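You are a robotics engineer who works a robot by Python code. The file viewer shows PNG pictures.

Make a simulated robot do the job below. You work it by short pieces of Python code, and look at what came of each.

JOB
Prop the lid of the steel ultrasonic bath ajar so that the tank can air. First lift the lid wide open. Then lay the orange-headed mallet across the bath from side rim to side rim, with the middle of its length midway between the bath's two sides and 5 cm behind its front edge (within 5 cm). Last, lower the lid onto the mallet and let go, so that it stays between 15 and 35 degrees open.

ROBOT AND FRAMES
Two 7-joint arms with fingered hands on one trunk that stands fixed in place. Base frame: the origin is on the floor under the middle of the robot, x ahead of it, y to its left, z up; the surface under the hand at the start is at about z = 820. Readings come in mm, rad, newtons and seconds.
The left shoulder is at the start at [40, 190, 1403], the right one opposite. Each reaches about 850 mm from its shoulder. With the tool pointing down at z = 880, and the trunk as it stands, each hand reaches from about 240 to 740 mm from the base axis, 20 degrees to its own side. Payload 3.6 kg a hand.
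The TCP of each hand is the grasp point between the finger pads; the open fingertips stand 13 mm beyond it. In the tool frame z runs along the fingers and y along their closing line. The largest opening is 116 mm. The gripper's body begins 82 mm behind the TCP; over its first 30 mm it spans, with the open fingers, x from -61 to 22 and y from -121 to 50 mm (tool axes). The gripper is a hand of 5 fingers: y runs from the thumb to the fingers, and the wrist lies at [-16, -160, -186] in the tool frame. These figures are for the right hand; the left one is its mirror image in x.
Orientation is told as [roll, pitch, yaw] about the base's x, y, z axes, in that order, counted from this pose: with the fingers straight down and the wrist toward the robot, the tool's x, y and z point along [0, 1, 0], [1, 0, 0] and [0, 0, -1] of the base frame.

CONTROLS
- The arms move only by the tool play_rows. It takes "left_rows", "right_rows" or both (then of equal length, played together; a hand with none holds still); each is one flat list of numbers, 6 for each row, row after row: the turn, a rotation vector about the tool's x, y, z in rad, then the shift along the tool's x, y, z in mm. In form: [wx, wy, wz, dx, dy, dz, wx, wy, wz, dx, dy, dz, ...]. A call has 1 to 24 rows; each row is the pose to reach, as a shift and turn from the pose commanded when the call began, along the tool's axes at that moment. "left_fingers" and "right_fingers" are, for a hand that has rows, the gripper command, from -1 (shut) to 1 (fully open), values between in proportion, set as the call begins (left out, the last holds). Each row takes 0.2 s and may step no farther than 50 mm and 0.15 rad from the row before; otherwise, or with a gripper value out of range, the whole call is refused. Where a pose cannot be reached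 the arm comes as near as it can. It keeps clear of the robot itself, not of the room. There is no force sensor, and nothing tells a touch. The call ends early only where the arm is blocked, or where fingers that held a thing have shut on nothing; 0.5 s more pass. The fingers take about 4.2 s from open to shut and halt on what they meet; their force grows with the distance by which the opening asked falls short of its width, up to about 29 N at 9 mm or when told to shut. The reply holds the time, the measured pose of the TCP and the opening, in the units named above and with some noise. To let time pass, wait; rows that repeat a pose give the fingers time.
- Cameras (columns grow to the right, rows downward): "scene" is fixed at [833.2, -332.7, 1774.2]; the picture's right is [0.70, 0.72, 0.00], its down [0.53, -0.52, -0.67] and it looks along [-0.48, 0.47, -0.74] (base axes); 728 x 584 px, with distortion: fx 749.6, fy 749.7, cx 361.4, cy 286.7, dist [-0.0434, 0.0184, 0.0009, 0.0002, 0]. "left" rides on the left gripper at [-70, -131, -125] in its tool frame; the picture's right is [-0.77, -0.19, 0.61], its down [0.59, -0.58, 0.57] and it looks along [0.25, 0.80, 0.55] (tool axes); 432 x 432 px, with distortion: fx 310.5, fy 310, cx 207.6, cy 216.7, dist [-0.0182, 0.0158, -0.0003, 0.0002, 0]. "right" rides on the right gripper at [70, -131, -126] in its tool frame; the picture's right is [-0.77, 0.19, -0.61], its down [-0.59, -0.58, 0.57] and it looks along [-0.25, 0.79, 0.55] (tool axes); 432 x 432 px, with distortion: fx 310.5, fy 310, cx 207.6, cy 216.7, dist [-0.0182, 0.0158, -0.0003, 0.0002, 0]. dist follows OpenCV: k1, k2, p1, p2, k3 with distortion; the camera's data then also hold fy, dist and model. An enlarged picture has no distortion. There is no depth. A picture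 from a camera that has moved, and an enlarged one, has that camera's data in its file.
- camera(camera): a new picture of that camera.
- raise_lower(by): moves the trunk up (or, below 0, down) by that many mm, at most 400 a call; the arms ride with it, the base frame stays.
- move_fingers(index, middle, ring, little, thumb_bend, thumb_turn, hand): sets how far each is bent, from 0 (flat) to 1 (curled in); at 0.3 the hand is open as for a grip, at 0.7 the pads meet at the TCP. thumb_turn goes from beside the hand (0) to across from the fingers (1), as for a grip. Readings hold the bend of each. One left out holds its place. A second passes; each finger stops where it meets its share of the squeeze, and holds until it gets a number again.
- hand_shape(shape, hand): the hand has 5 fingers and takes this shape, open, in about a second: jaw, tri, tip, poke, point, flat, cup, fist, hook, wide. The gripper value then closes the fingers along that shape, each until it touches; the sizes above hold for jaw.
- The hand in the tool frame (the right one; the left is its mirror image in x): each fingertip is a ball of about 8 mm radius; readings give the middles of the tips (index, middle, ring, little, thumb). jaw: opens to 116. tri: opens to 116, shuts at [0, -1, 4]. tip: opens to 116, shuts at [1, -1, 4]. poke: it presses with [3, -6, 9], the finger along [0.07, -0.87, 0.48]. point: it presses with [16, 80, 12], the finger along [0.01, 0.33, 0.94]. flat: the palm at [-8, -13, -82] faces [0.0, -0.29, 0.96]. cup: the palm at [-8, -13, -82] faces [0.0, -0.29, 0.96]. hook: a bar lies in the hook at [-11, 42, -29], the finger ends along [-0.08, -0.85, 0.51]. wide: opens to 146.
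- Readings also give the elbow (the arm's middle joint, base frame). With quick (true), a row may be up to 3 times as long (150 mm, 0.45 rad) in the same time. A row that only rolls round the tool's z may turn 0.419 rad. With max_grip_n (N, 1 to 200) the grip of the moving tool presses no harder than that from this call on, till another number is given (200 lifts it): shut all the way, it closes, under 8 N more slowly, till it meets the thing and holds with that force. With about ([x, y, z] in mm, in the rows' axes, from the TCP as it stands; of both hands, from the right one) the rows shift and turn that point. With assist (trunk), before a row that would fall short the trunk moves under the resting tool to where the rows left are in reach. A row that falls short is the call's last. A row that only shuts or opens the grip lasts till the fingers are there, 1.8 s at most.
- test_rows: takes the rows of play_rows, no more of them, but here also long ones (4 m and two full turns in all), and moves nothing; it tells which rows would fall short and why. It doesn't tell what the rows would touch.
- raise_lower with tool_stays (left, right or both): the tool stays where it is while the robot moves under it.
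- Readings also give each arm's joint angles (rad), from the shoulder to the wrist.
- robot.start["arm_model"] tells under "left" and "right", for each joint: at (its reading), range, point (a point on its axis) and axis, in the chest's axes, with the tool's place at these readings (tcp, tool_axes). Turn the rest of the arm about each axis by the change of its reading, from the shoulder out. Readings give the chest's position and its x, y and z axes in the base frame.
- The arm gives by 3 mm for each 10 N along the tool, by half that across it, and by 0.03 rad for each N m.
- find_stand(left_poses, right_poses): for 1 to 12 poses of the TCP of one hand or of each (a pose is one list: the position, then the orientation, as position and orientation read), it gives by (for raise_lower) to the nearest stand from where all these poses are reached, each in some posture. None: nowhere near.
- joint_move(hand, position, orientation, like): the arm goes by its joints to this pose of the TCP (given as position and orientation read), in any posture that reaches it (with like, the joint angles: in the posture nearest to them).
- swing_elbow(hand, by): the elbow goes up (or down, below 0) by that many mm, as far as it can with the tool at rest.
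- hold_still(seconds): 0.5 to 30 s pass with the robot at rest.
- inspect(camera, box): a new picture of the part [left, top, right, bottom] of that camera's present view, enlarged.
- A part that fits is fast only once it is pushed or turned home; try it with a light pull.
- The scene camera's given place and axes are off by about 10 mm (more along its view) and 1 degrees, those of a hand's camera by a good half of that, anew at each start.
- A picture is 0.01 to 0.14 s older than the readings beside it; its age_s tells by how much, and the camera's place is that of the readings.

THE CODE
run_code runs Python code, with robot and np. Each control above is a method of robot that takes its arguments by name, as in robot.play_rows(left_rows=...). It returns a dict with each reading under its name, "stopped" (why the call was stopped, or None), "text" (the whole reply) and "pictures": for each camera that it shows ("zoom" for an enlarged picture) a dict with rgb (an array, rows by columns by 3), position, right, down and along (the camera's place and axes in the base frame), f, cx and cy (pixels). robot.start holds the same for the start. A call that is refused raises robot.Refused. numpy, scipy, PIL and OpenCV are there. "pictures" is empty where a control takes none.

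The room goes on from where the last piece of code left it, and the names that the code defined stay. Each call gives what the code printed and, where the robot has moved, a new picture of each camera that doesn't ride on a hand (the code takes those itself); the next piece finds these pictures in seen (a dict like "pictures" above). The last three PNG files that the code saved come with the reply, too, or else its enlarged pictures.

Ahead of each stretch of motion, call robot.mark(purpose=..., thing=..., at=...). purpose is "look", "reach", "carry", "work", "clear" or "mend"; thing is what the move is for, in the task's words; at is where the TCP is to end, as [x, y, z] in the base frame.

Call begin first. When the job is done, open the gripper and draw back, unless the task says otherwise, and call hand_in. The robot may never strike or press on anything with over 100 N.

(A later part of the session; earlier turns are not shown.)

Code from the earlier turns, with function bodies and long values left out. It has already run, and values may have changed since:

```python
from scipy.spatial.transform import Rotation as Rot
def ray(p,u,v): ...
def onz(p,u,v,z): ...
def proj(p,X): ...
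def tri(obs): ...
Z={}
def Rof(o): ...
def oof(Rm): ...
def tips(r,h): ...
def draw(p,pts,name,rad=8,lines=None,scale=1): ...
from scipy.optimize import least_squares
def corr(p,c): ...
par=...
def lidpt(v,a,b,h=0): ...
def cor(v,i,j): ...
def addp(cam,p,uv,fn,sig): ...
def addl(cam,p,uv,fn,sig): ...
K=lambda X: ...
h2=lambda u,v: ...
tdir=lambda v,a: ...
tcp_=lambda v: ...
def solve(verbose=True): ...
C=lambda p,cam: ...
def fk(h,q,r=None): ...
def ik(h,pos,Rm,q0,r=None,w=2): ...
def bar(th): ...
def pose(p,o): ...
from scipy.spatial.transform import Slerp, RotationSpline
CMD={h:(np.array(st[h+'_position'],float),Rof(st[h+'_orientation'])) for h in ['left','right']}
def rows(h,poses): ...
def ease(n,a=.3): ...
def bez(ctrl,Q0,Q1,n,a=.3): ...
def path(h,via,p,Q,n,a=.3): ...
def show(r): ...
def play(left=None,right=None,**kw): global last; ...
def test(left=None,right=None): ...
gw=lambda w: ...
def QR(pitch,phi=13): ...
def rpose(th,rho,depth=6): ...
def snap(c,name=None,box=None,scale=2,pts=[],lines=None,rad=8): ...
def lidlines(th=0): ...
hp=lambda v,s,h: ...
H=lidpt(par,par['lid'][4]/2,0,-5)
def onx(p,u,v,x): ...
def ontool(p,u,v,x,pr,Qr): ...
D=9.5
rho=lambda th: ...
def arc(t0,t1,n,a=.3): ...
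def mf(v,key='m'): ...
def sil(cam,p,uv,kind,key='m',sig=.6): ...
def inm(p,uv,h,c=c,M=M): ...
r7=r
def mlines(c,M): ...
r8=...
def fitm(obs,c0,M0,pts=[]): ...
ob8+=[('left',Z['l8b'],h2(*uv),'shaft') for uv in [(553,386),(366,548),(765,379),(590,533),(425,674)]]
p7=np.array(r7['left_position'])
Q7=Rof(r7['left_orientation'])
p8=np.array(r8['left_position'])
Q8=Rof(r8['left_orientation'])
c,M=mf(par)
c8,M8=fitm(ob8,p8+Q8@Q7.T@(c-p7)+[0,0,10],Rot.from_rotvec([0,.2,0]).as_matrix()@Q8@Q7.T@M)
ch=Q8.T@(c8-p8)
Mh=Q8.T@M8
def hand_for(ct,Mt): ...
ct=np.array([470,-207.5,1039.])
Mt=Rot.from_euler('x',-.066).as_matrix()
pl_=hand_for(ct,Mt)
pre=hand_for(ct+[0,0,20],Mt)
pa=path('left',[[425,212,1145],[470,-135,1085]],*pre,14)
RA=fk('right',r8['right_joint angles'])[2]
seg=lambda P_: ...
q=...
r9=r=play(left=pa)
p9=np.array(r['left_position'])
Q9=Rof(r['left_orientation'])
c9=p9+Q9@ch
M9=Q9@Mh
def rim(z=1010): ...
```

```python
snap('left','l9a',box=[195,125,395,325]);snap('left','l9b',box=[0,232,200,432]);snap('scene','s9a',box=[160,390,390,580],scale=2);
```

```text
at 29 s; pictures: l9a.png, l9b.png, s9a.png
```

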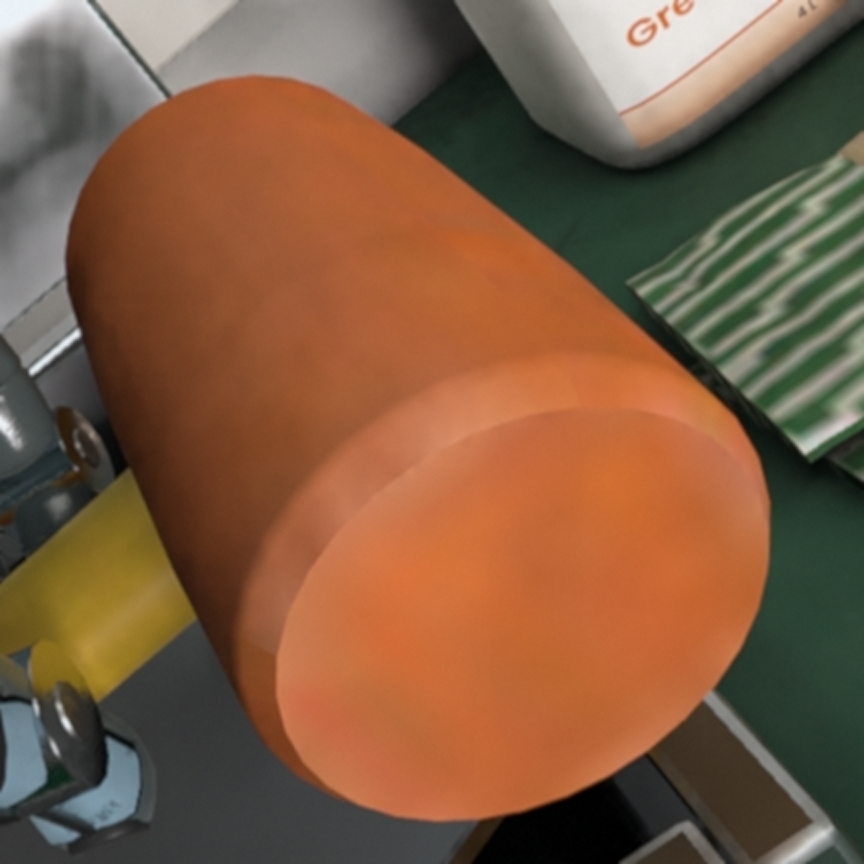

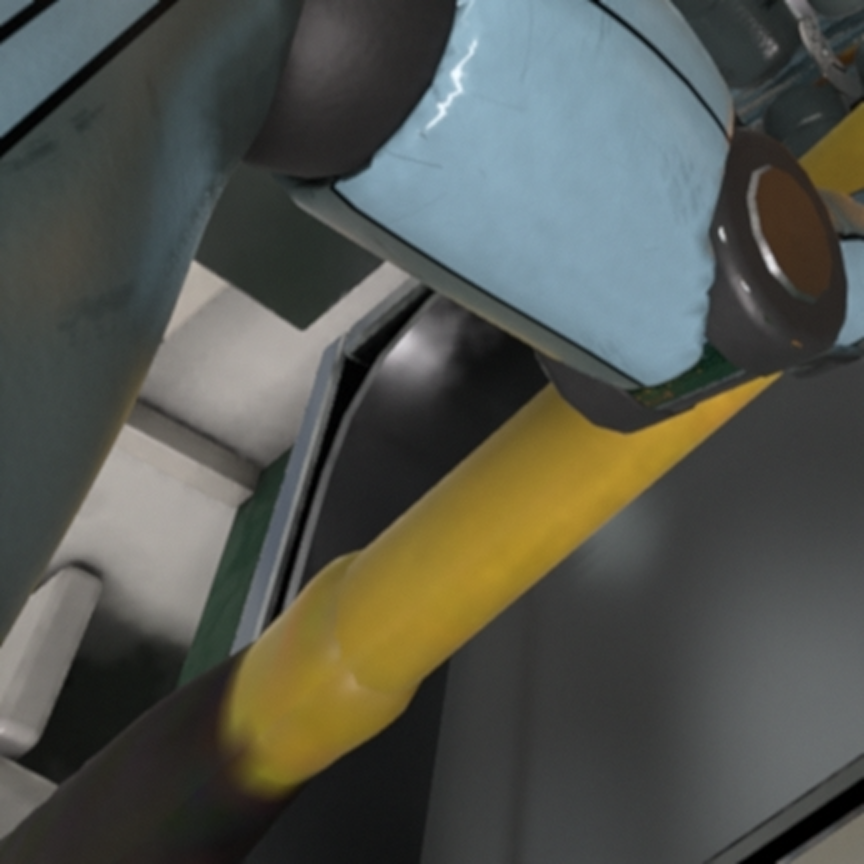

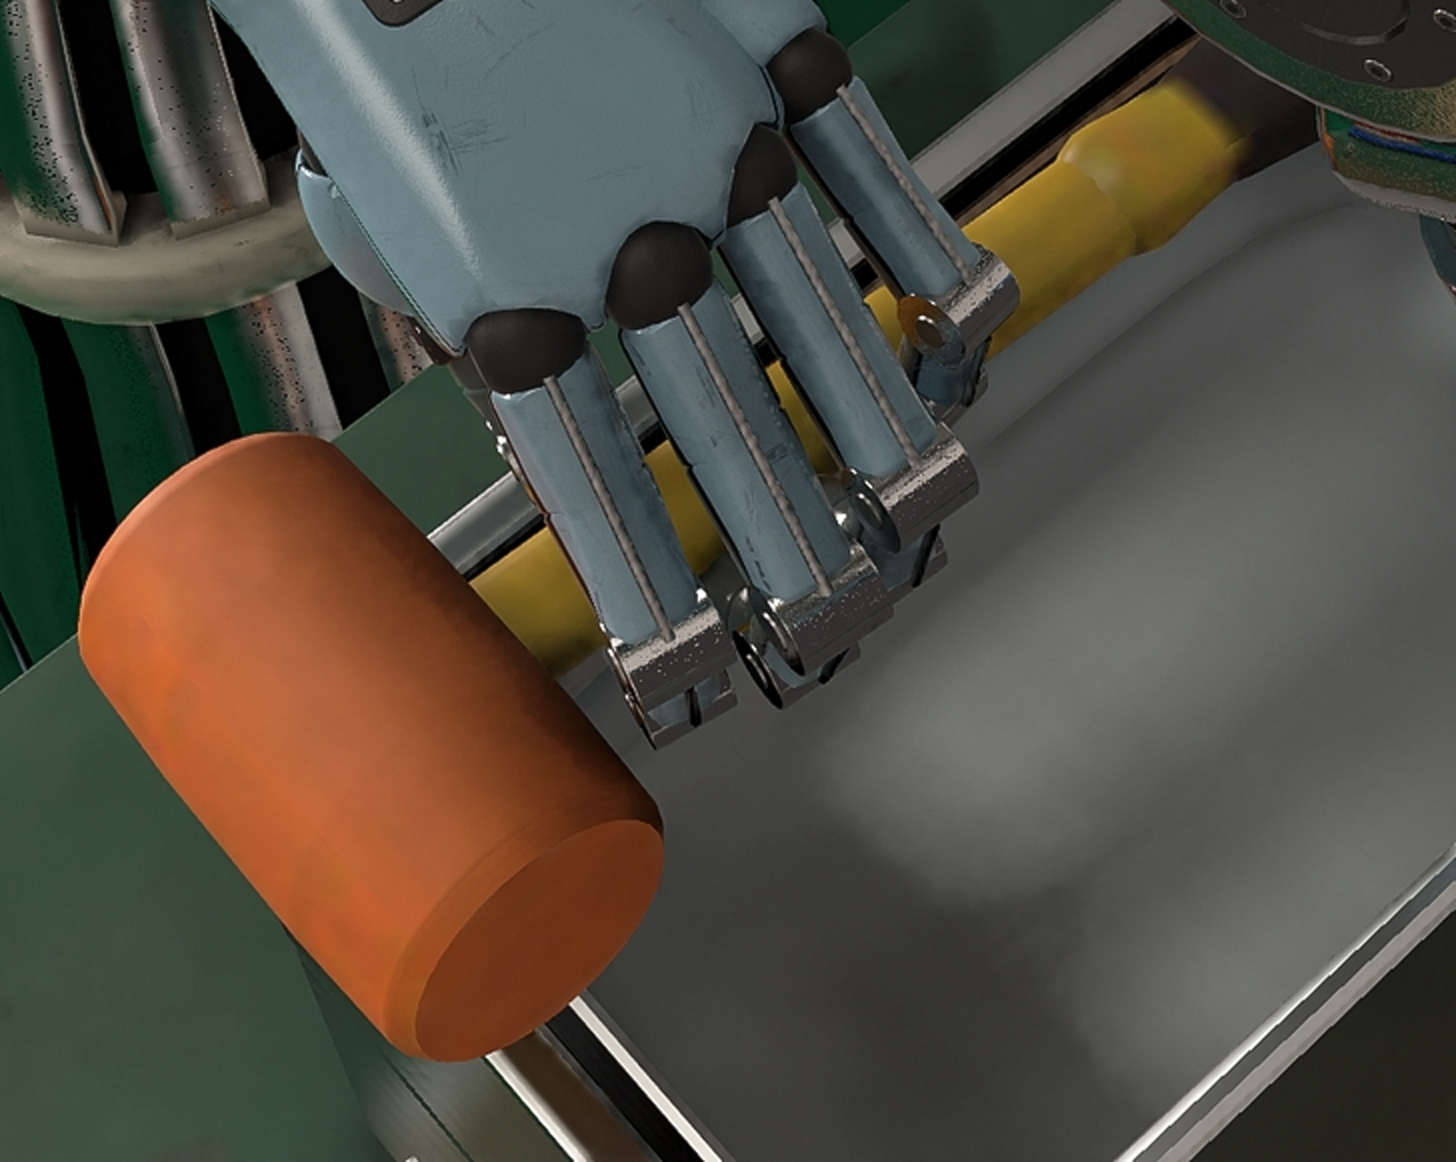

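```python
obL=[('left',Z['l9a'],h2(*uv),'head') for uv in [(80,330),(132,468),(196,617),(240,700),(395,129),(555,251),(690,372)]]
obL+=[('left',Z['l9a'],h2(*uv),'face-') for uv in [(278,680),(325,548),(440,451),(600,407),(710,435),(768,540),(712,690),(600,781),(450,820),(330,787)]]
obL+=[('left',Z['l9a'],h2(*uv),'shaft') for uv in [(130,469),(0,583),(196,618),(100,701)]]
obL+=[('left',Z['l9b'],h2(*uv),'shaft') for uv in [(551,383),(364,548),(780,376),(590,537),(425,677)]]
obS=[('scene',Z['s9a'],h2(*uv),'head') for uv in [(345,456),(468,582),(555,680),(640,787),(100,686),(195,815),(285,926),(370,1026)]]
obS+=[('scene',Z['s9a'],h2(*uv),'face+') for uv in [(416,1020),(445,945),(530,860),(620,820),(663,850),(635,925),(570,1000),(470,1059)]]
obS+=[('scene',Z['s9a'],h2(*uv),'shaft') for uv in [(470,581),(545,528),(557,679),(965,228),(1056,162),(995,354),(1130,257)]]
fitm(obL,c9,M9);fitm(obS,c9,M9);c9,M9=fitm(obL+obS,c9,M9)
cs=C(Z['s9a'],'scene');print('rim R',onz(cs,*h2(565,1160),1010),onz(cs,*h2(648,1160),1010))
cl=C(Z['l9a'],'left');print('rim R',onz(cl,*h2(712,692),1010),onz(cl,*h2(648,753),1010),onz(cl,*h2(836,828),1010))
cl=C(Z['l9b'],'left');print('rim L',onz(cl,*h2(232,650),1010),onz(cl,*h2(256,640),1010))
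```

```text
[-0.5  0.3  0.2 -0.7 -0.   0.4 -0.6  0.1  0.1 -0.   0.   0.2 -0.2 -0.3
 -0.1  0.   0.3  0.2  0.5  0.3  0.5  0.4  0.8  0.5  0.5  0.5 -0.  -0.
  0. ]
[ 468.582 -207.108 1059.668] [-0.044 -0.07  -0.012] end [ 471.932   83.153 1039.224]
[-0.7  0.7  0.6 -0.7 -0.7  0.5  0.5  0.  -0.3  0.3 -0.1  0.   0.6 -0.1
 -0.2  0.2 -0.1 -0.2 -0.3 -0.4 -0.2 -0.6 -0.2 -0.1 -0.  -0. ]
[ 464.113 -207.648 1055.295] [-0.044 -0.066 -0.019] end [ 469.716   82.667 1036.14 ]
[ 0.2  0.7  0.3 -0.7 -1.5 -0.8 -1.6  0.1  0.  -0.3 -0.5 -0.6 -1.3 -1.5
 -0.9 -0.3  0.3 -0.   0.3  0.4  0.5  0.2  0.6  0.6  0.6  0.6 -1.5 -0.2
 -0.2 -1.5 -0.3  0.9  0.9  0.4  0.1  0.6 -0.2 -0.5 -0.2 -0.7 -0.4  0.4
 -0.5 -0.5 -0.1 -0.2  0.1 -0.9 -0.6 -0.  -0.   0. ]
[ 466.644 -208.046 1061.168] [-0.041 -0.076 -0.02 ] end [ 472.364   82.065 1039.171]
rim R [ 527.422 -220.741 1010.   ] [ 537.207 -210.513 1010.   ]
rim R [ 438.926 -218.115 1010.   ] [ 436.905 -207.403 1010.   ] [ 416.011 -218.18  1010.   ]
rim L [ 550.048   77.35  1010.   ] [ 546.996   67.454 1010.   ]
at 29 s; pictures: none, as the robot has not moved
```

```python
c9=np.array([467.3,-207.5,1060.3]);M9=Rot.from_euler('yxz',[-.043,-.072,-.016]).as_matrix()
pc,Qc=CMD['left'];ch=Qc.T@(c9-pc);Mh=Qc.T@M9
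pl_=hand_for(np.array([469,-207.5,1038.3]),Mt);print(pl_[0],oof(pl_[1]))
r10=r=play(left=path('left',[],*pl_,5))
pp_=np.array(r['left_position']);QQ=Rof(r['left_orientation']);cA=pp_+QQ@ch;MA=QQ@Mh
snap('left','l10',lines=mlines(cA,MA)+rim());snap('scene','s10',box=[170,340,440,584],scale=1.5,lines=mlines(cA,MA));
```

```text
[ 468.757 -150.432 1029.021] [ 0.013 -0.103 -0.061]
left max step [6.188 0.013]
t 30.8 stopped None
left [ 469.5 -148.8 1029.8] [0.011, -0.107, -0.063] err [0.7 1.6 0.8] [-0.002 -0.004 -0.002] w 9.5 [0.68, 0.67, 0.66, 0.71, 0.65, 1.0] 
   q [0.574, -0.019, -1.023, 1.639, -0.384, -1.496, 1.119] elbow [197.6, 145.7, 1136.3] 
   tips [[-8.6, 11.2, 4.4], [10.3, 12.2, 4.0], [27.7, 15.2, -0.6], [43.0, 9.3, -17.2], [-0.4, -16.1, 3.3]]
right [ 704.9  -60.  1186. ] [0.234, 0.417, -0.001] err [ 0.4  0.1 -2.9] [ 0.006  0.    -0.004] w 3.9 [0.72, 0.72, 0.72, 0.73, 0.64, 1.0] 
   q [1.353, 0.276, -0.307, 0.588, 0.646, -1.374, 0.433] elbow [352.9, -181.4, 1363.8] 
   tips [[8.4, 1.7, 4.6], [-10.5, 0.9, 3.3], [-27.0, 0.0, -0.9], [-43.3, 2.3, -17.6], [-0.5, -7.7, 1.4]]
at 31 s; pictures: scene, l10.png, s10.png
```

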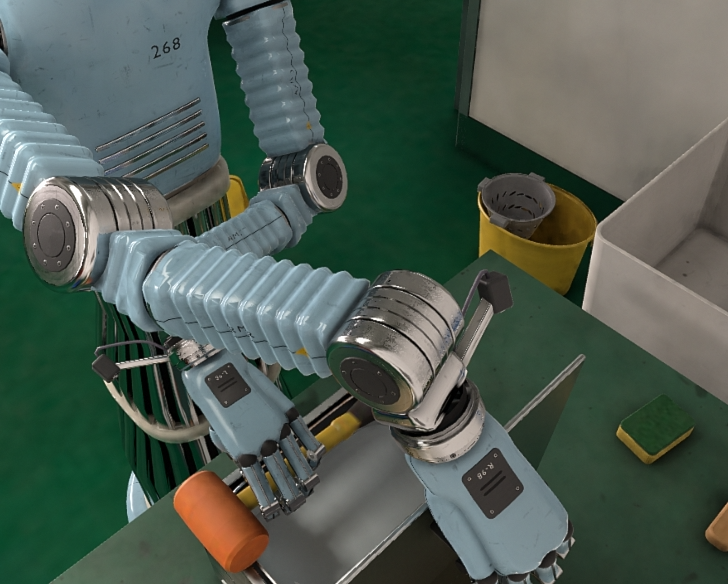

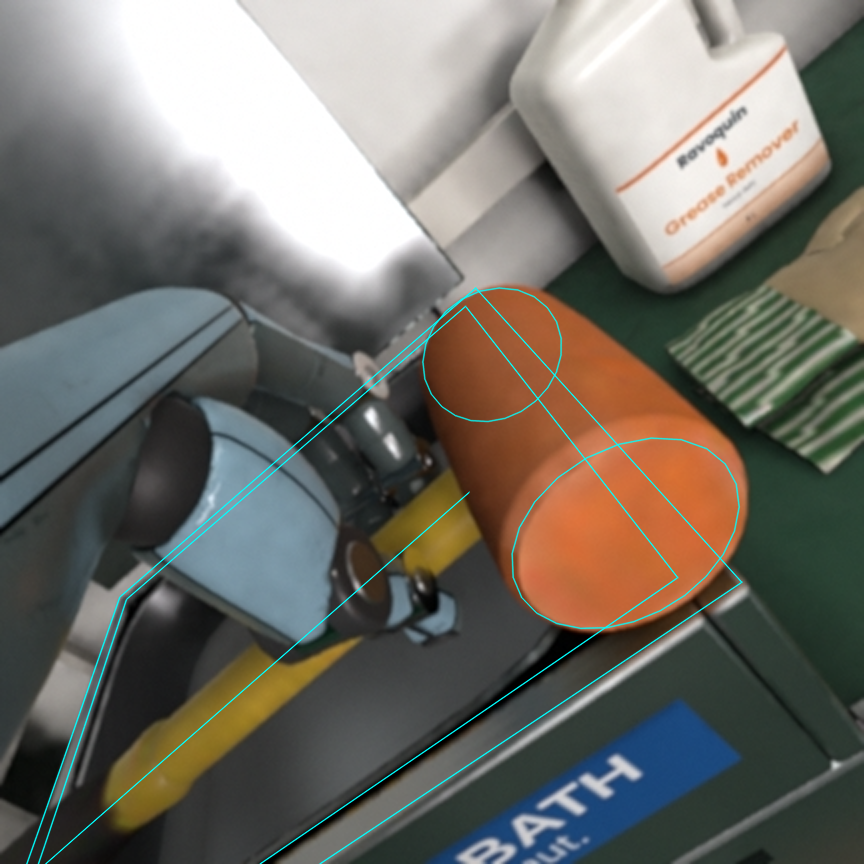

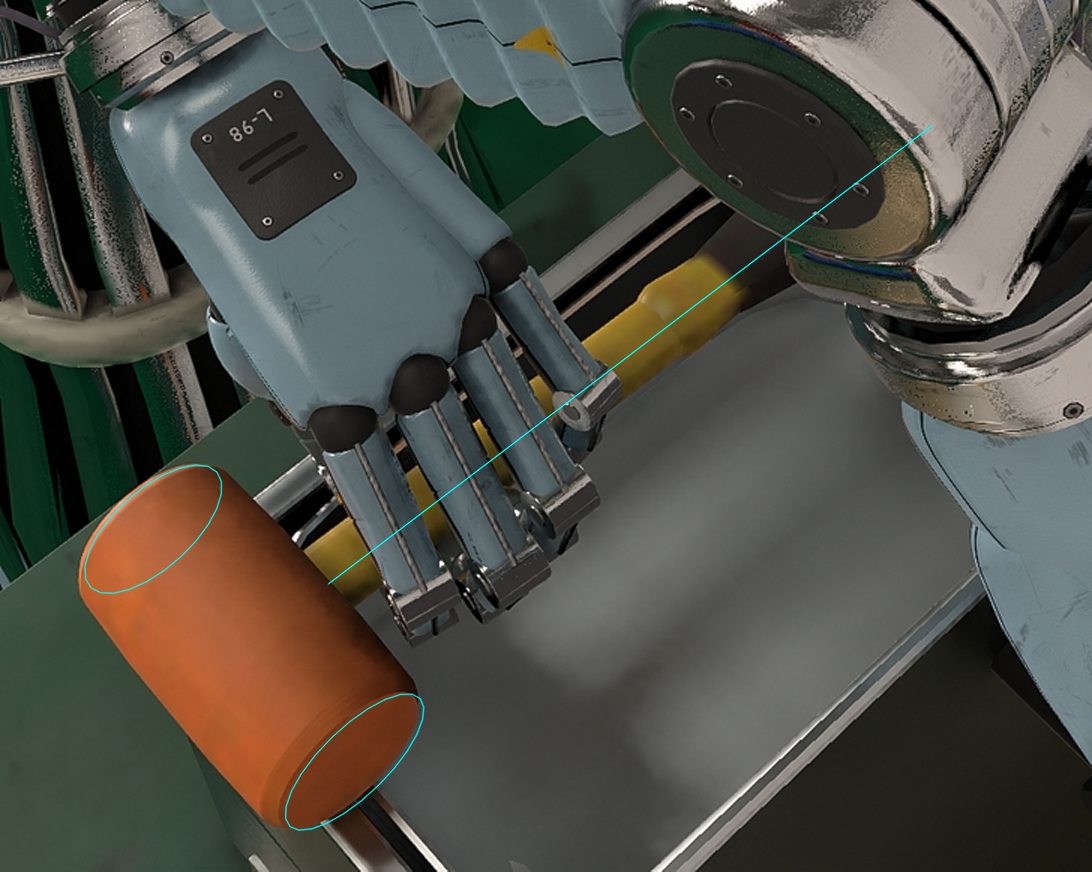

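```python
robot.mark(purpose='clear',thing='orange-headed mallet',at=[400,200,1130])
r11=r=play(left=[CMD['left']],left_fingers=gw(44))
snap('left','l11',lines=mlines(cA,MA)+rim());snap('scene','s11',box=[170,340,440,584],scale=1.5,lines=mlines(cA,MA));
```

```text
left max step [0 0]
t 32.4 stopped None
left [ 468.  -148.6 1030.9] [0.011, -0.101, -0.065] err [-0.8  1.8  1.9] [-0.002  0.002 -0.004] w 44.5 [0.54, 0.55, 0.55, 0.55, 0.55, 1.0] 
   q [0.578, -0.024, -1.019, 1.637, -0.379, -1.503, 1.112] elbow [199.7, 142.6, 1137.2] 
   tips [[-9.4, 30.0, 4.2], [10.3, 29.4, 3.5], [28.7, 31.7, -0.4], [43.4, 33.1, -16.5], [-0.3, -30.8, 4.9]]
right [ 704.7  -59.9 1186.2] [0.234, 0.417, -0.001] err [ 0.2  0.2 -2.7] [ 0.006  0.    -0.004] w 3.9 [0.72, 0.72, 0.72, 0.73, 0.64, 1.0] 
   q [1.353, 0.276, -0.307, 0.586, 0.646, -1.372, 0.433] elbow [352.9, -181.4, 1363.8] 
   tips [[8.4, 1.7, 4.6], [-10.5, 0.9, 3.3], [-27.0, 0.0, -0.9], [-43.3, 2.3, -17.6], [-0.5, -7.7, 1.4]]
at 32 s; pictures: scene, l11.png, s11.png
```

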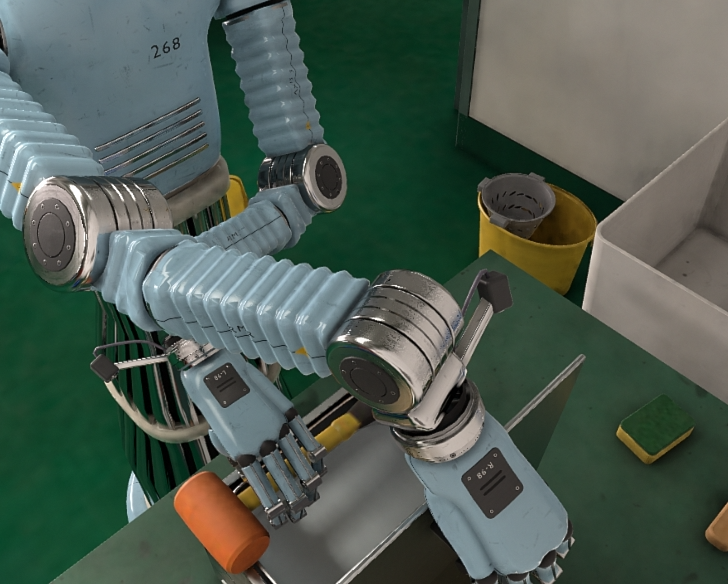

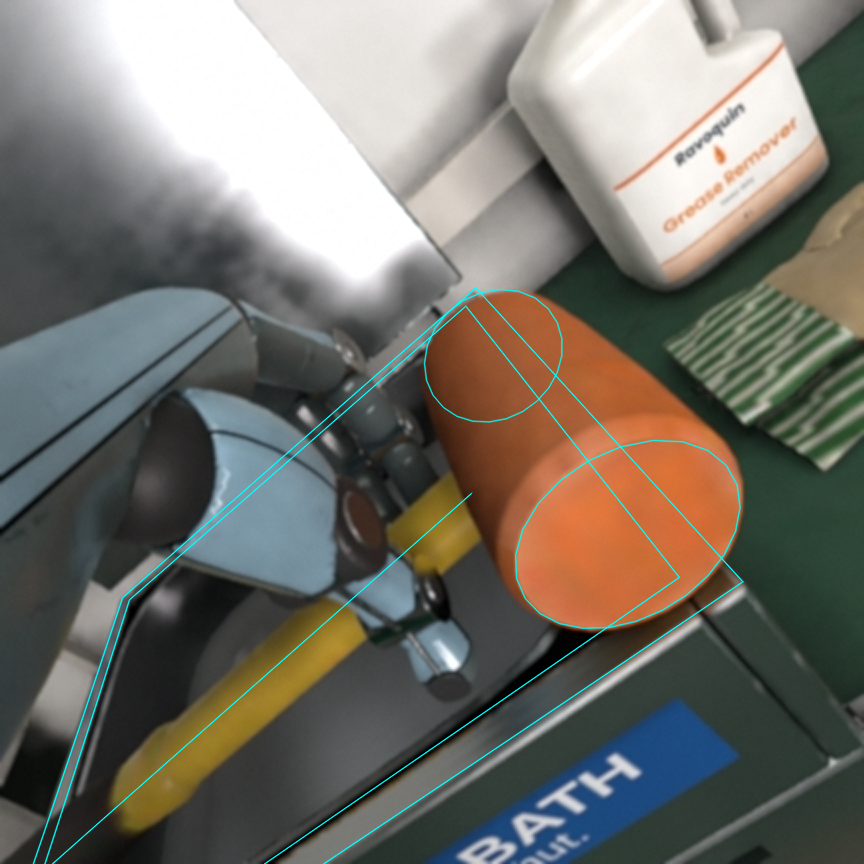

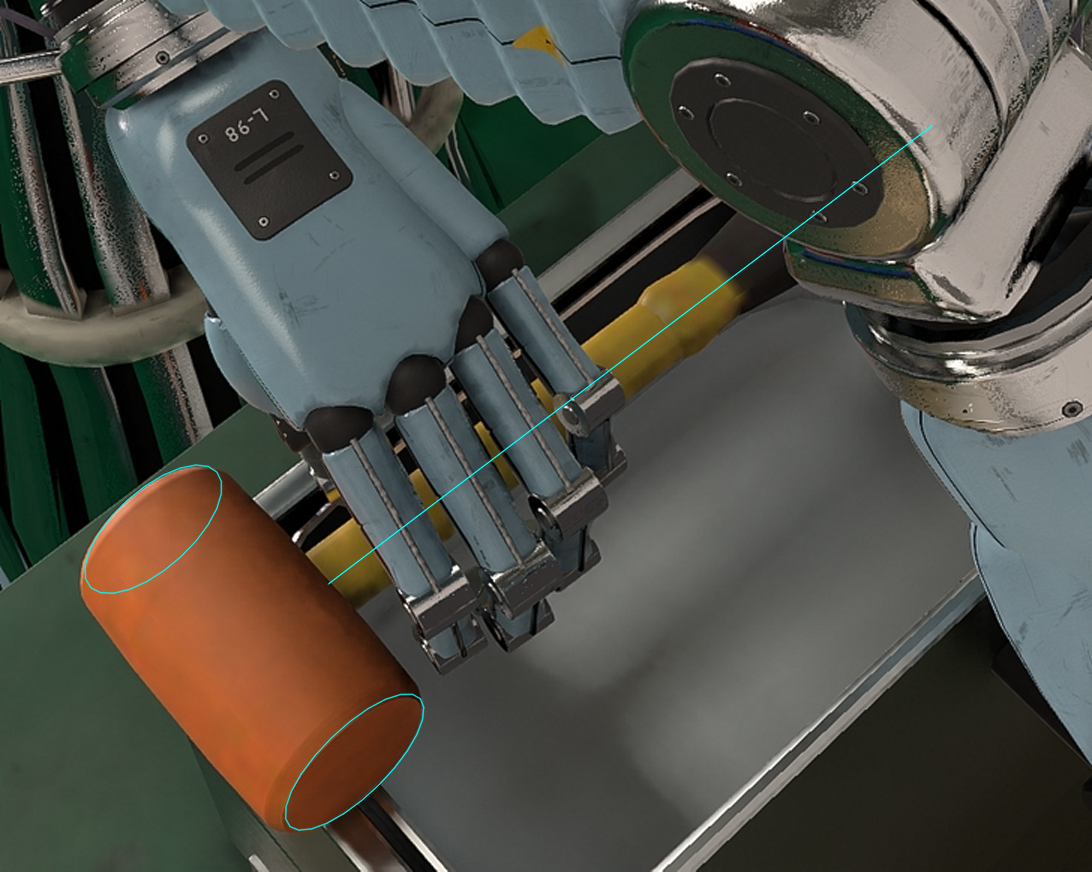

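```python
p0=CMD['left'][0]
out=(np.array([430,215,1120.]),Rof([0,-.1,-.85]))
pa=path('left',[p0+[-5,5,110],[455,-40,1110]],*out,14)
# keep the yaw till the fingertips are above the shaft
sl=Slerp([0,1],Rot.from_matrix([CMD['left'][1],out[1]]));w=np.r_[0,0,0,ease(11)]
pa=[(p,sl(min(1,s)).as_matrix()) for (p,_),s in zip(pa,w)]
q=np.array(r11['left_joint angles'])
for p,Q in pa:
    q,e=ik('left',p,Q,q);LA=fk('left',q)[2];cam=p+Q@[-70,-131,-125]
    print(p.round(),oof(Q),'arm gap',np.linalg.norm(seg(LA[3:])[:,None]-seg(RA[1:])[None],axis=2).min().round(),np.linalg.norm(seg(RA[1:])-cam,axis=1).min().round())
txt=robot.test_rows(left_rows=rows('left',pa))['text'];print(txt)
```

```text
[ 469. -150. 1034.] [ 0.013 -0.103 -0.061] arm gap 177.0 224.0
[ 468. -148. 1049.] [ 0.013 -0.103 -0.061] arm gap 164.0 209.0
[ 466. -140. 1073.] [ 0.013 -0.103 -0.061] arm gap 146.0 185.0
[ 463. -115. 1097.] [ 0.013 -0.103 -0.076] arm gap 144.0 161.0
[ 458.  -75. 1110.] [ 0.012 -0.102 -0.123] arm gap 173.0 158.0
[ 454.  -33. 1115.] [ 0.011 -0.101 -0.201] arm gap 220.0 181.0
[ 450.    9. 1116.] [ 0.009 -0.101 -0.302] arm gap 271.0 221.0
[ 446.   51. 1117.] [ 0.008 -0.1   -0.404] arm gap 321.0 268.0
[ 442.   93. 1117.] [ 0.006 -0.1   -0.507] arm gap 371.0 319.0
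[ 438.  135. 1118.] [ 0.004 -0.1   -0.609] arm gap 421.0 372.0
[ 434.  170. 1119.] [ 0.002 -0.1   -0.71 ] arm gap 463.0 420.0
[ 432.  195. 1119.] [ 0.001 -0.1   -0.788] arm gap 494.0 454.0
[ 430.  210. 1120.] [ 0.    -0.1   -0.835] arm gap 511.0 475.0
[ 430.  215. 1120.] [-0.   -0.1  -0.85] arm gap 517.0 482.0
left max step [42.327  0.103]
every row is in reach
left fingertips at the last pose, as now bent (base frame): [[443.0, 186.0, 1119.0], [457.0, 199.0, 1120.0], [471.0, 210.0, 1125.0], [484.0, 221.0, 1141.0], [410.0, 238.0, 1112.0]]
at 32 s; pictures: scene
```

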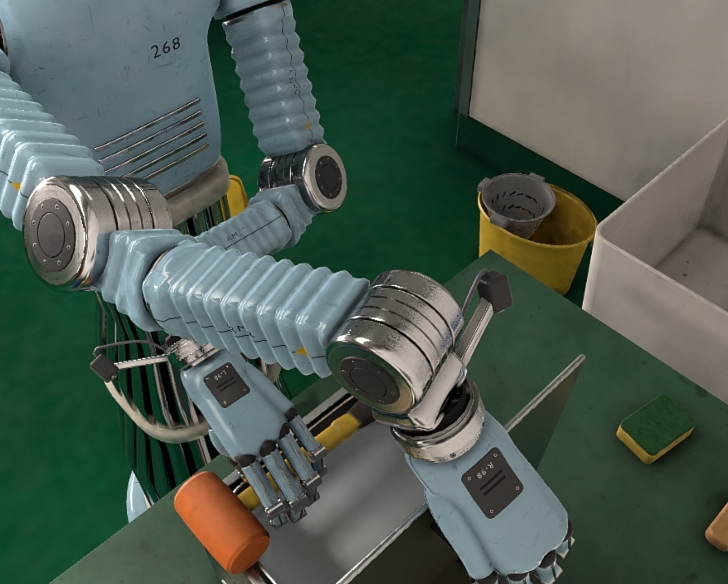

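```python
pa=path('left',[p0+[-4,5,88],[455,-50,1080]],*out,14)
pa=[(p,sl(min(1,s)).as_matrix()) for (p,_),s in zip(pa,w)]
print([p.round().tolist() for p,_ in pa[:6]])
txt=robot.test_rows(left_rows=rows('left',pa))['text'];print(txt)
if txt.startswith('every row'):
    robot.mark(purpose='clear',thing='orange-headed mallet',at=[430,215,1120])
    r12=r=play(left=pa,left_fingers=1)
    snap('left','l12',lines=mlines(cA,MA)+rim());
```

```text
[[469.0, -150.0, 1034.0], [468.0, -147.0, 1048.0], [465.0, -135.0, 1069.0], [462.0, -105.0, 1085.0], [457.0, -66.0, 1092.0], [453.0, -25.0, 1096.0]]
left max step [41.079  0.103]
every row is in reach
left fingertips at the last pose, as now bent (base frame): [[443.0, 186.0, 1119.0], [457.0, 199.0, 1120.0], [471.0, 210.0, 1125.0], [484.0, 221.0, 1141.0], [410.0, 238.0, 1112.0]]
left max step [41.079  0.103]
t 36.4 stopped None
left [ 430.1  213.9 1120.3] [-0.002, -0.102, -0.853] err [ 0.1 -1.1  0.3] [-0.003  0.    -0.003] w 116.3 [0.3, 0.3, 0.3, 0.3, 0.3, 0.98] 
   q [0.265, 1.506, -0.572, 2.073, 1.806, -0.422, -0.543] elbow [87.1, 497.8, 1366.8] 
   tips [[-8.8, 66.5, 4.8], [9.7, 65.5, 5.1], [28.6, 65.5, 0.0], [44.3, 66.2, -20.6], [-0.5, -66.3, 4.6]]
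right [ 704.9  -60.1 1186.7] [0.232, 0.417, -0.001] err [ 0.4 -0.  -2.2] [ 0.005  0.    -0.003] w 3.9 [0.72, 0.72, 0.72, 0.71, 0.64, 1.0] 
   q [1.353, 0.276, -0.307, 0.585, 0.646, -1.37, 0.433] elbow [350.9, -184.8, 1367.0] 
   tips [[8.9, 0.9, 4.2], [-10.5, 0.9, 3.3], [-27.2, 2.8, -0.9], [-43.3, 7.9, -15.5], [-0.4, -7.3, 1.6]]
at 36 s; pictures: scene, l12.png
```

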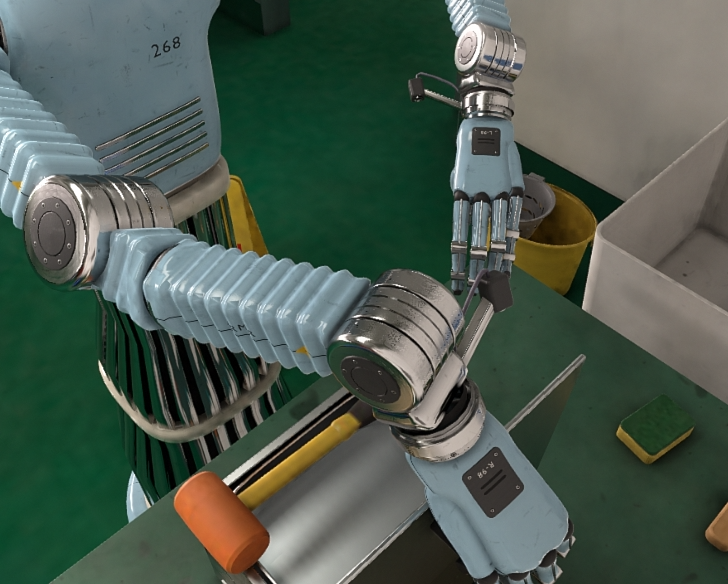

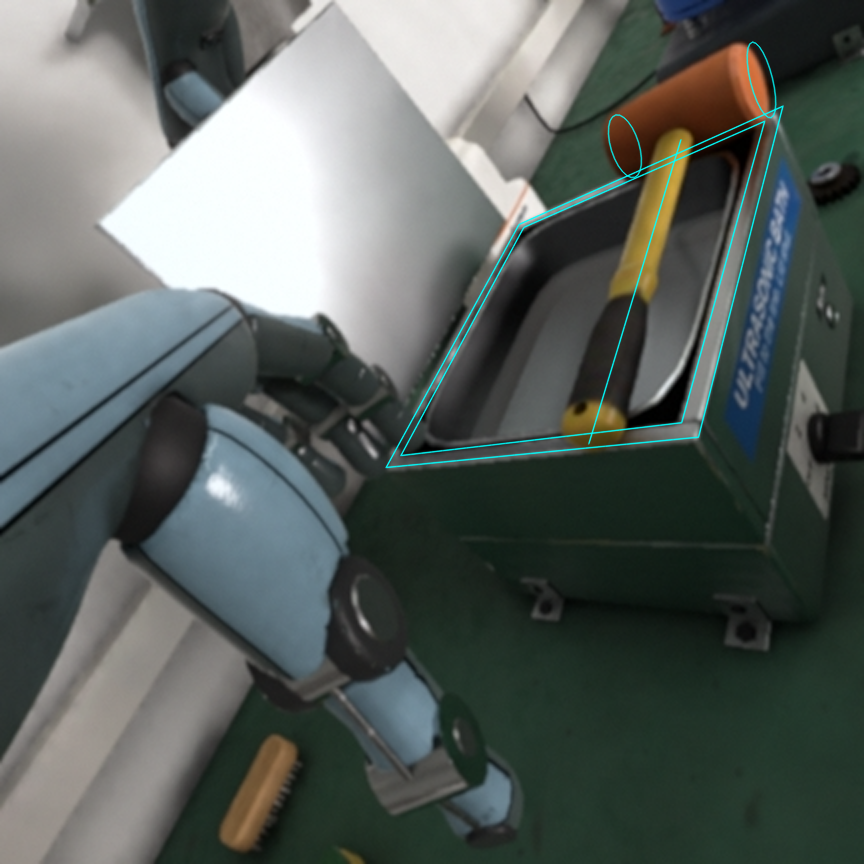

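```python
snap('left','l12a',box=[255,160,345,250]);snap('right','r12',box=[130,170,330,370],lines=lidlines(93),pts=tips(r12,'right'))
# contact angle
for dx,h in [(50,53.5),(46,56.5),(30,57.5)]: print(np.degrees(np.arctan2(1010+h-1011,H[0]-(469+dx))))
dn=arc(93,27,16,.3)
test(right=dn+arc(27,21.5,3))
```

```text
21.316401066587186
21.831104583461837
20.08226318816375
right max step [19.277  0.071]
every row is in reach
right fingertips at the last pose, as now bent (base frame): [[500.0, -51.0, 1112.0], [502.0, -69.0, 1109.0], [503.0, -87.0, 1110.0], [502.0, -106.0, 1122.0], [493.0, -60.0, 1109.0]]
at 36 s; pictures: scene, l12a.png, r12.png
```

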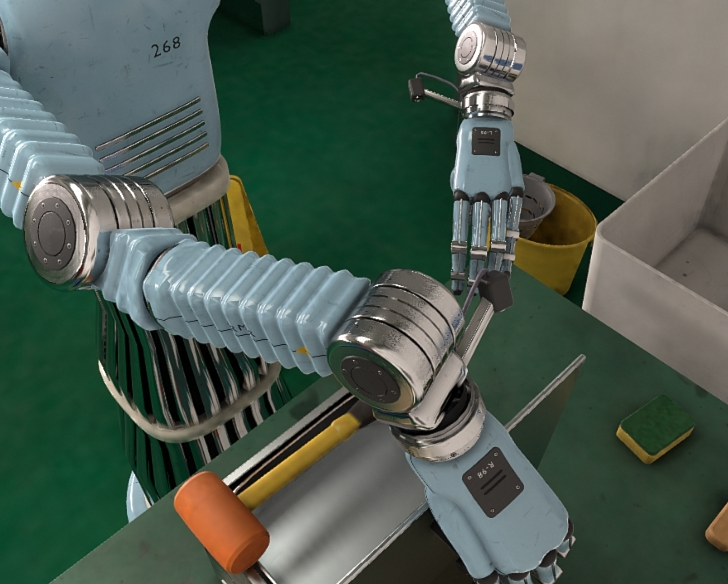

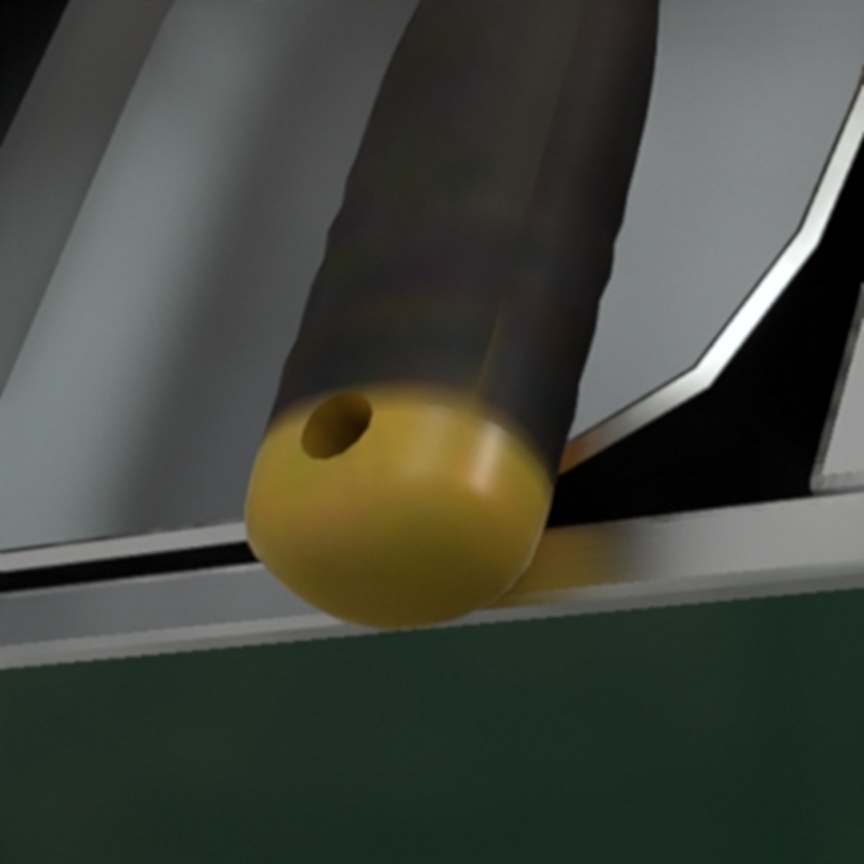

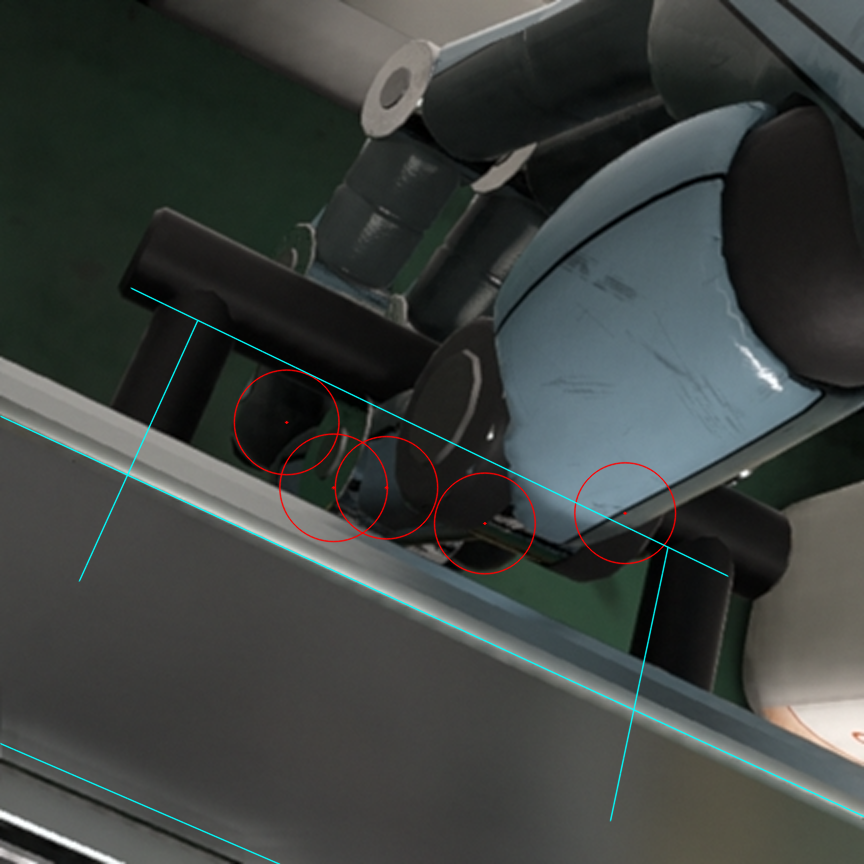

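```python
robot.mark(purpose='work',thing='lid of the steel ultrasonic bath',at=[float(a) for a in rpose(21.5,50,D)[0]])
r13=r=play(right=arc(93,26,16,.3))
snap('left','l13',lines=lidlines(26));snap('scene','s13',box=[150,270,550,584],scale=2,lines=lidlines(26));snap('left','l13a',box=[280,0,400,120])
```

```text
right max step [19.57   0.072]
t 40.1 stopped None
left [ 430.9  214.5 1120.8] [-0.002, -0.102, -0.853] err [ 0.9 -0.5  0.8] [-0.003  0.    -0.003] w 116.3 [0.3, 0.3, 0.3, 0.3, 0.3, 0.98] 
   q [0.265, 1.508, -0.569, 2.075, 1.808, -0.424, -0.541] elbow [87.1, 497.8, 1366.8] 
   tips [[-8.8, 66.5, 4.8], [9.7, 65.5, 5.1], [28.6, 65.5, 0.0], [44.3, 66.2, -20.6], [-0.5, -66.3, 4.6]]
right [ 508.8  -60.1 1123.2] [0.235, -0.411, 0.001] err [ 0.9 -0.  -3.1] [0.007 0.008 0.004] w 3.9 [0.72, 0.72, 0.71, 0.7, 0.65, 1.0] 
   q [0.187, 0.471, -0.569, 2.21, -0.265, -1.028, 0.981] elbow [107.0, -317.8, 1119.1] 
   tips [[7.6, -0.1, 3.0], [-10.5, 0.9, 3.3], [-26.5, 5.2, -0.5], [-44.1, 9.6, -16.2], [0.4, -9.4, -0.3]]
at 40 s; pictures: scene, l13.png, s13.png, l13a.png
```

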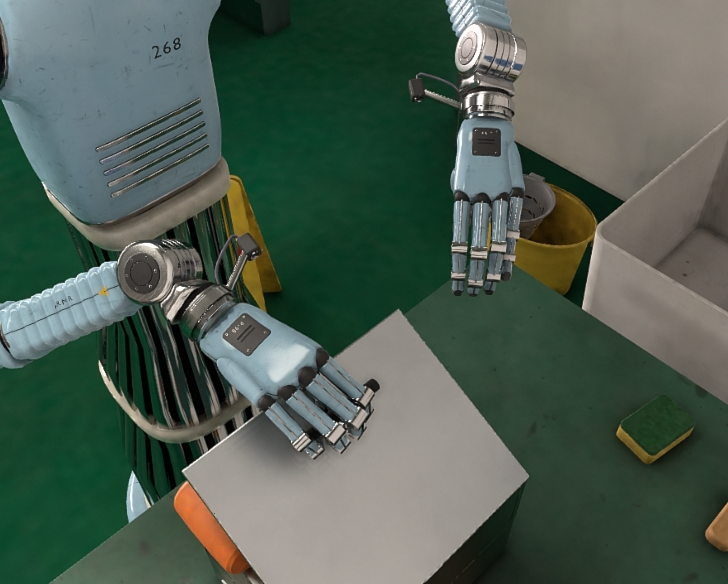

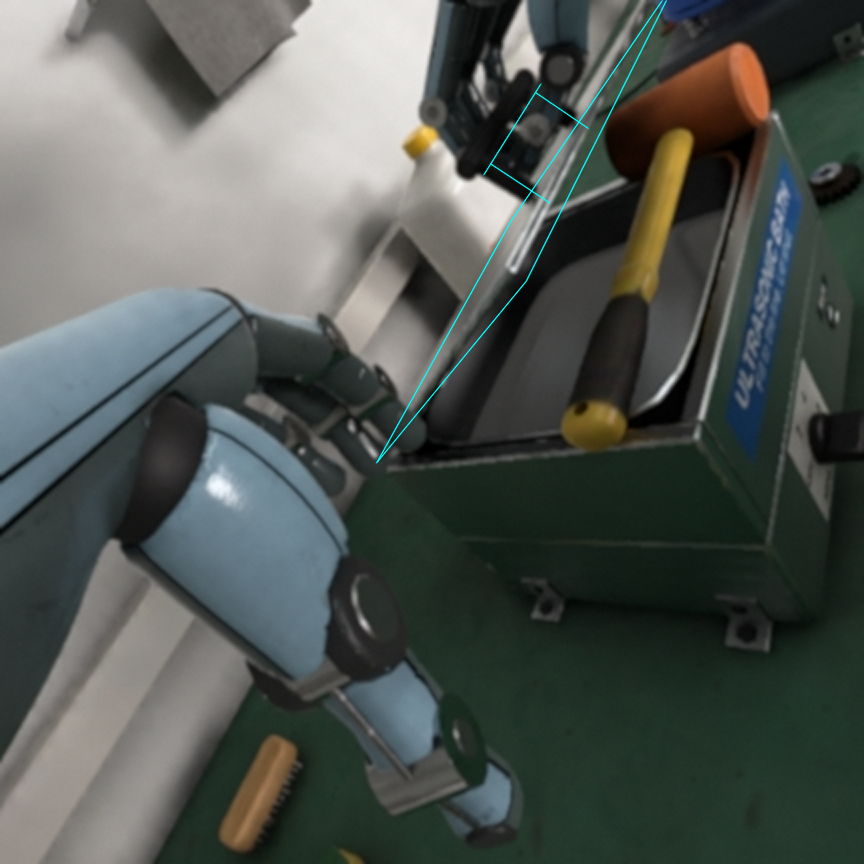

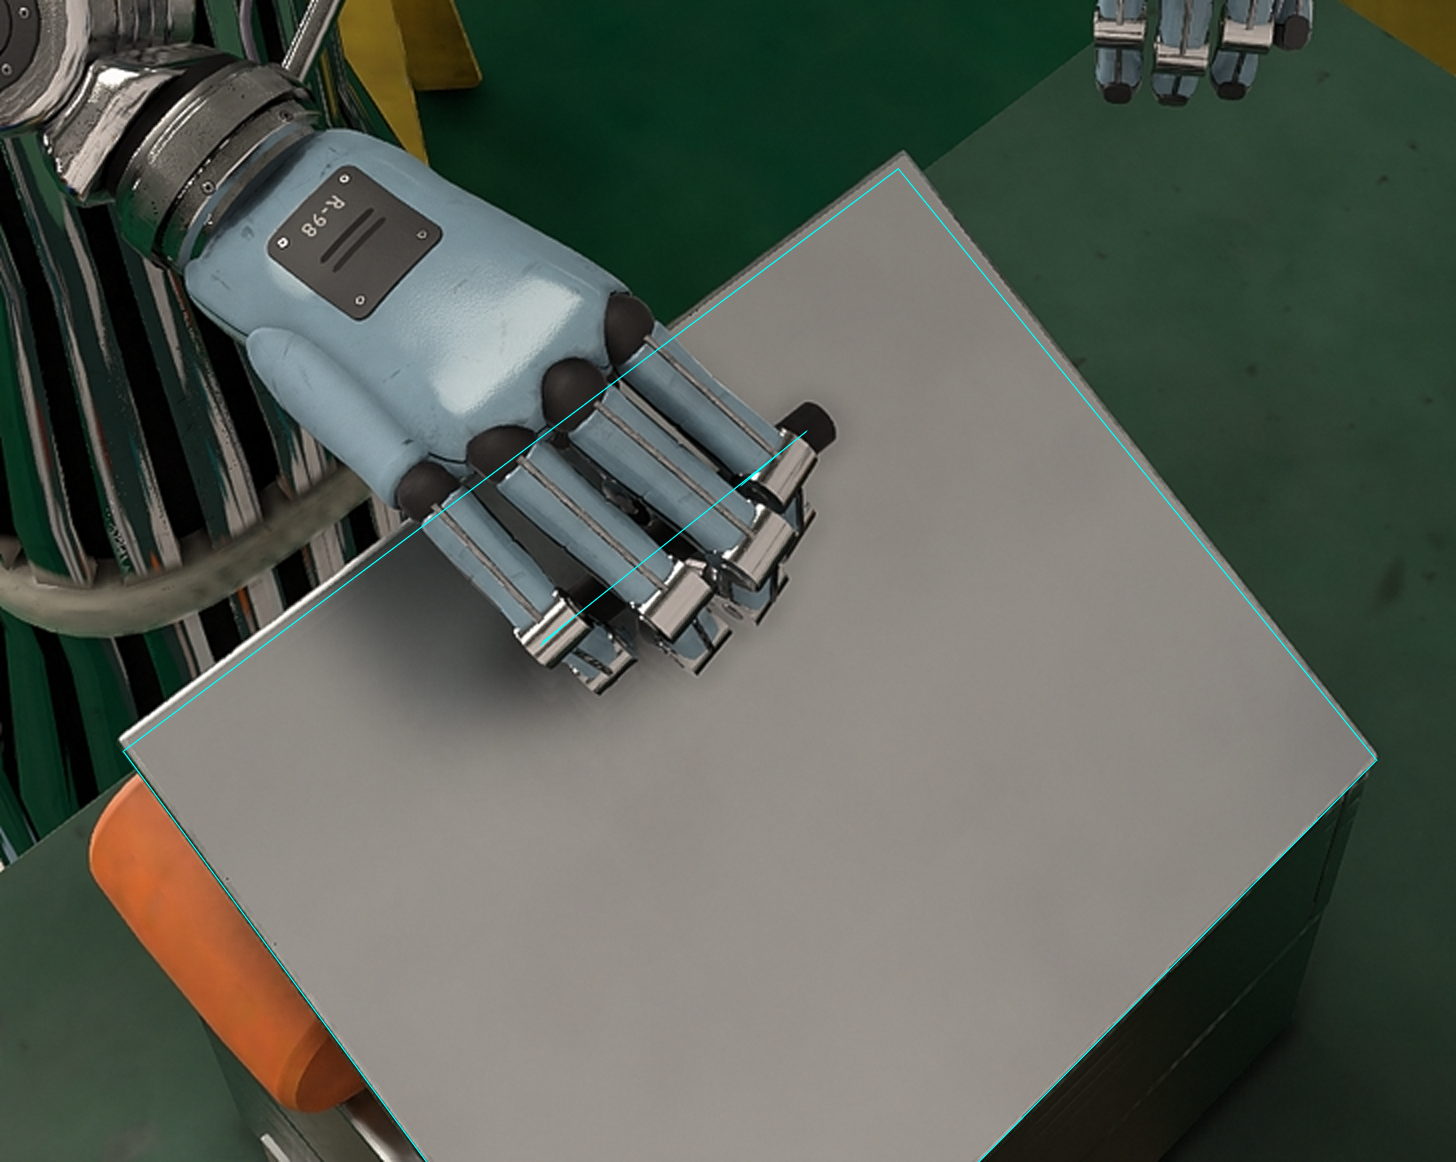

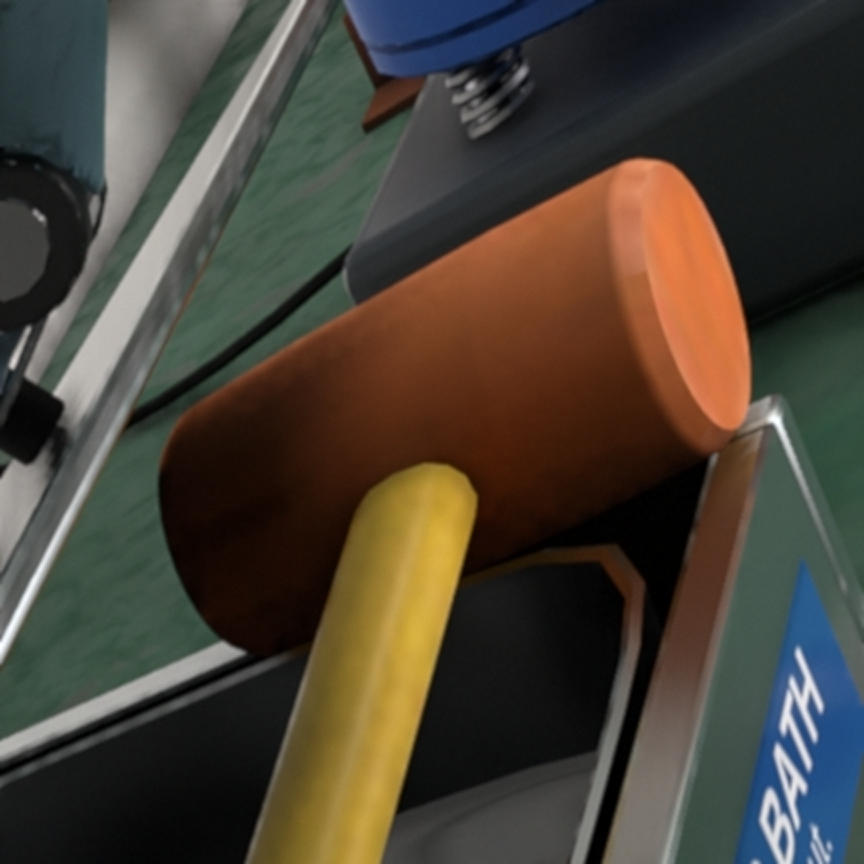

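```python
def lidangle(p,uvL,uvR):
    cs=C(p,'scene')
    f=lambda t:np.r_[[proj(cs,H+Rot.from_rotvec([0,np.radians(t[0]),0]).apply(cor(par,-1,j)-H))[0]-np.array(uv) for j,uv in [(1,uvL),(-1,uvR)]]].ravel()
    s=least_squares(f,[25.]);return s.x,s.fun
print(lidangle(Z['s13'],h2(904,151),h2(119,739)))
r14=r=play(right=arc(26,21.5,5))
snap('left','l14a',box=[280,0,400,120]);snap('scene','s14',box=[150,270,550,584],scale=2);snap('right','r14',pts=tips(r,'right'),lines=lidlines(22.5));
```

```text
(array([28.447]), array([2.636, 3.729, 3.882, 3.672]))
right max step [4.155 0.022]
t 41.6 stopped None
left [ 431.2  214.7 1120.6] [-0.004, -0.102, -0.853] err [ 1.2 -0.3  0.6] [-0.004  0.002 -0.003] w 116.3 [0.3, 0.3, 0.3, 0.3, 0.3, 0.98] 
   q [0.265, 1.504, -0.571, 2.073, 1.806, -0.424, -0.541] elbow [85.3, 499.2, 1368.6] 
   tips [[-8.8, 66.5, 4.8], [9.7, 65.5, 5.1], [28.6, 65.5, 0.0], [44.3, 66.2, -20.6], [-0.5, -66.3, 4.6]]
right [ 500.5  -60.2 1111.5] [0.235, -0.493, 0.001] err [ 1.1 -0.1 -3. ] [0.007 0.004 0.005] w 0.6 [0.72, 0.73, 0.72, 0.71, 0.65, 1.0] 
   q [0.099, 0.461, -0.597, 2.183, -0.431, -0.888, 1.051] elbow [78.2, -314.2, 1110.9] 
   tips [[8.8, -1.2, 3.5], [-9.6, -0.6, 4.1], [-26.3, 0.9, -0.1], [-44.5, 9.3, -16.3], [-0.3, -9.1, 1.7]]
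at 42 s; pictures: scene, l14a.png, s14.png, r14.png
```

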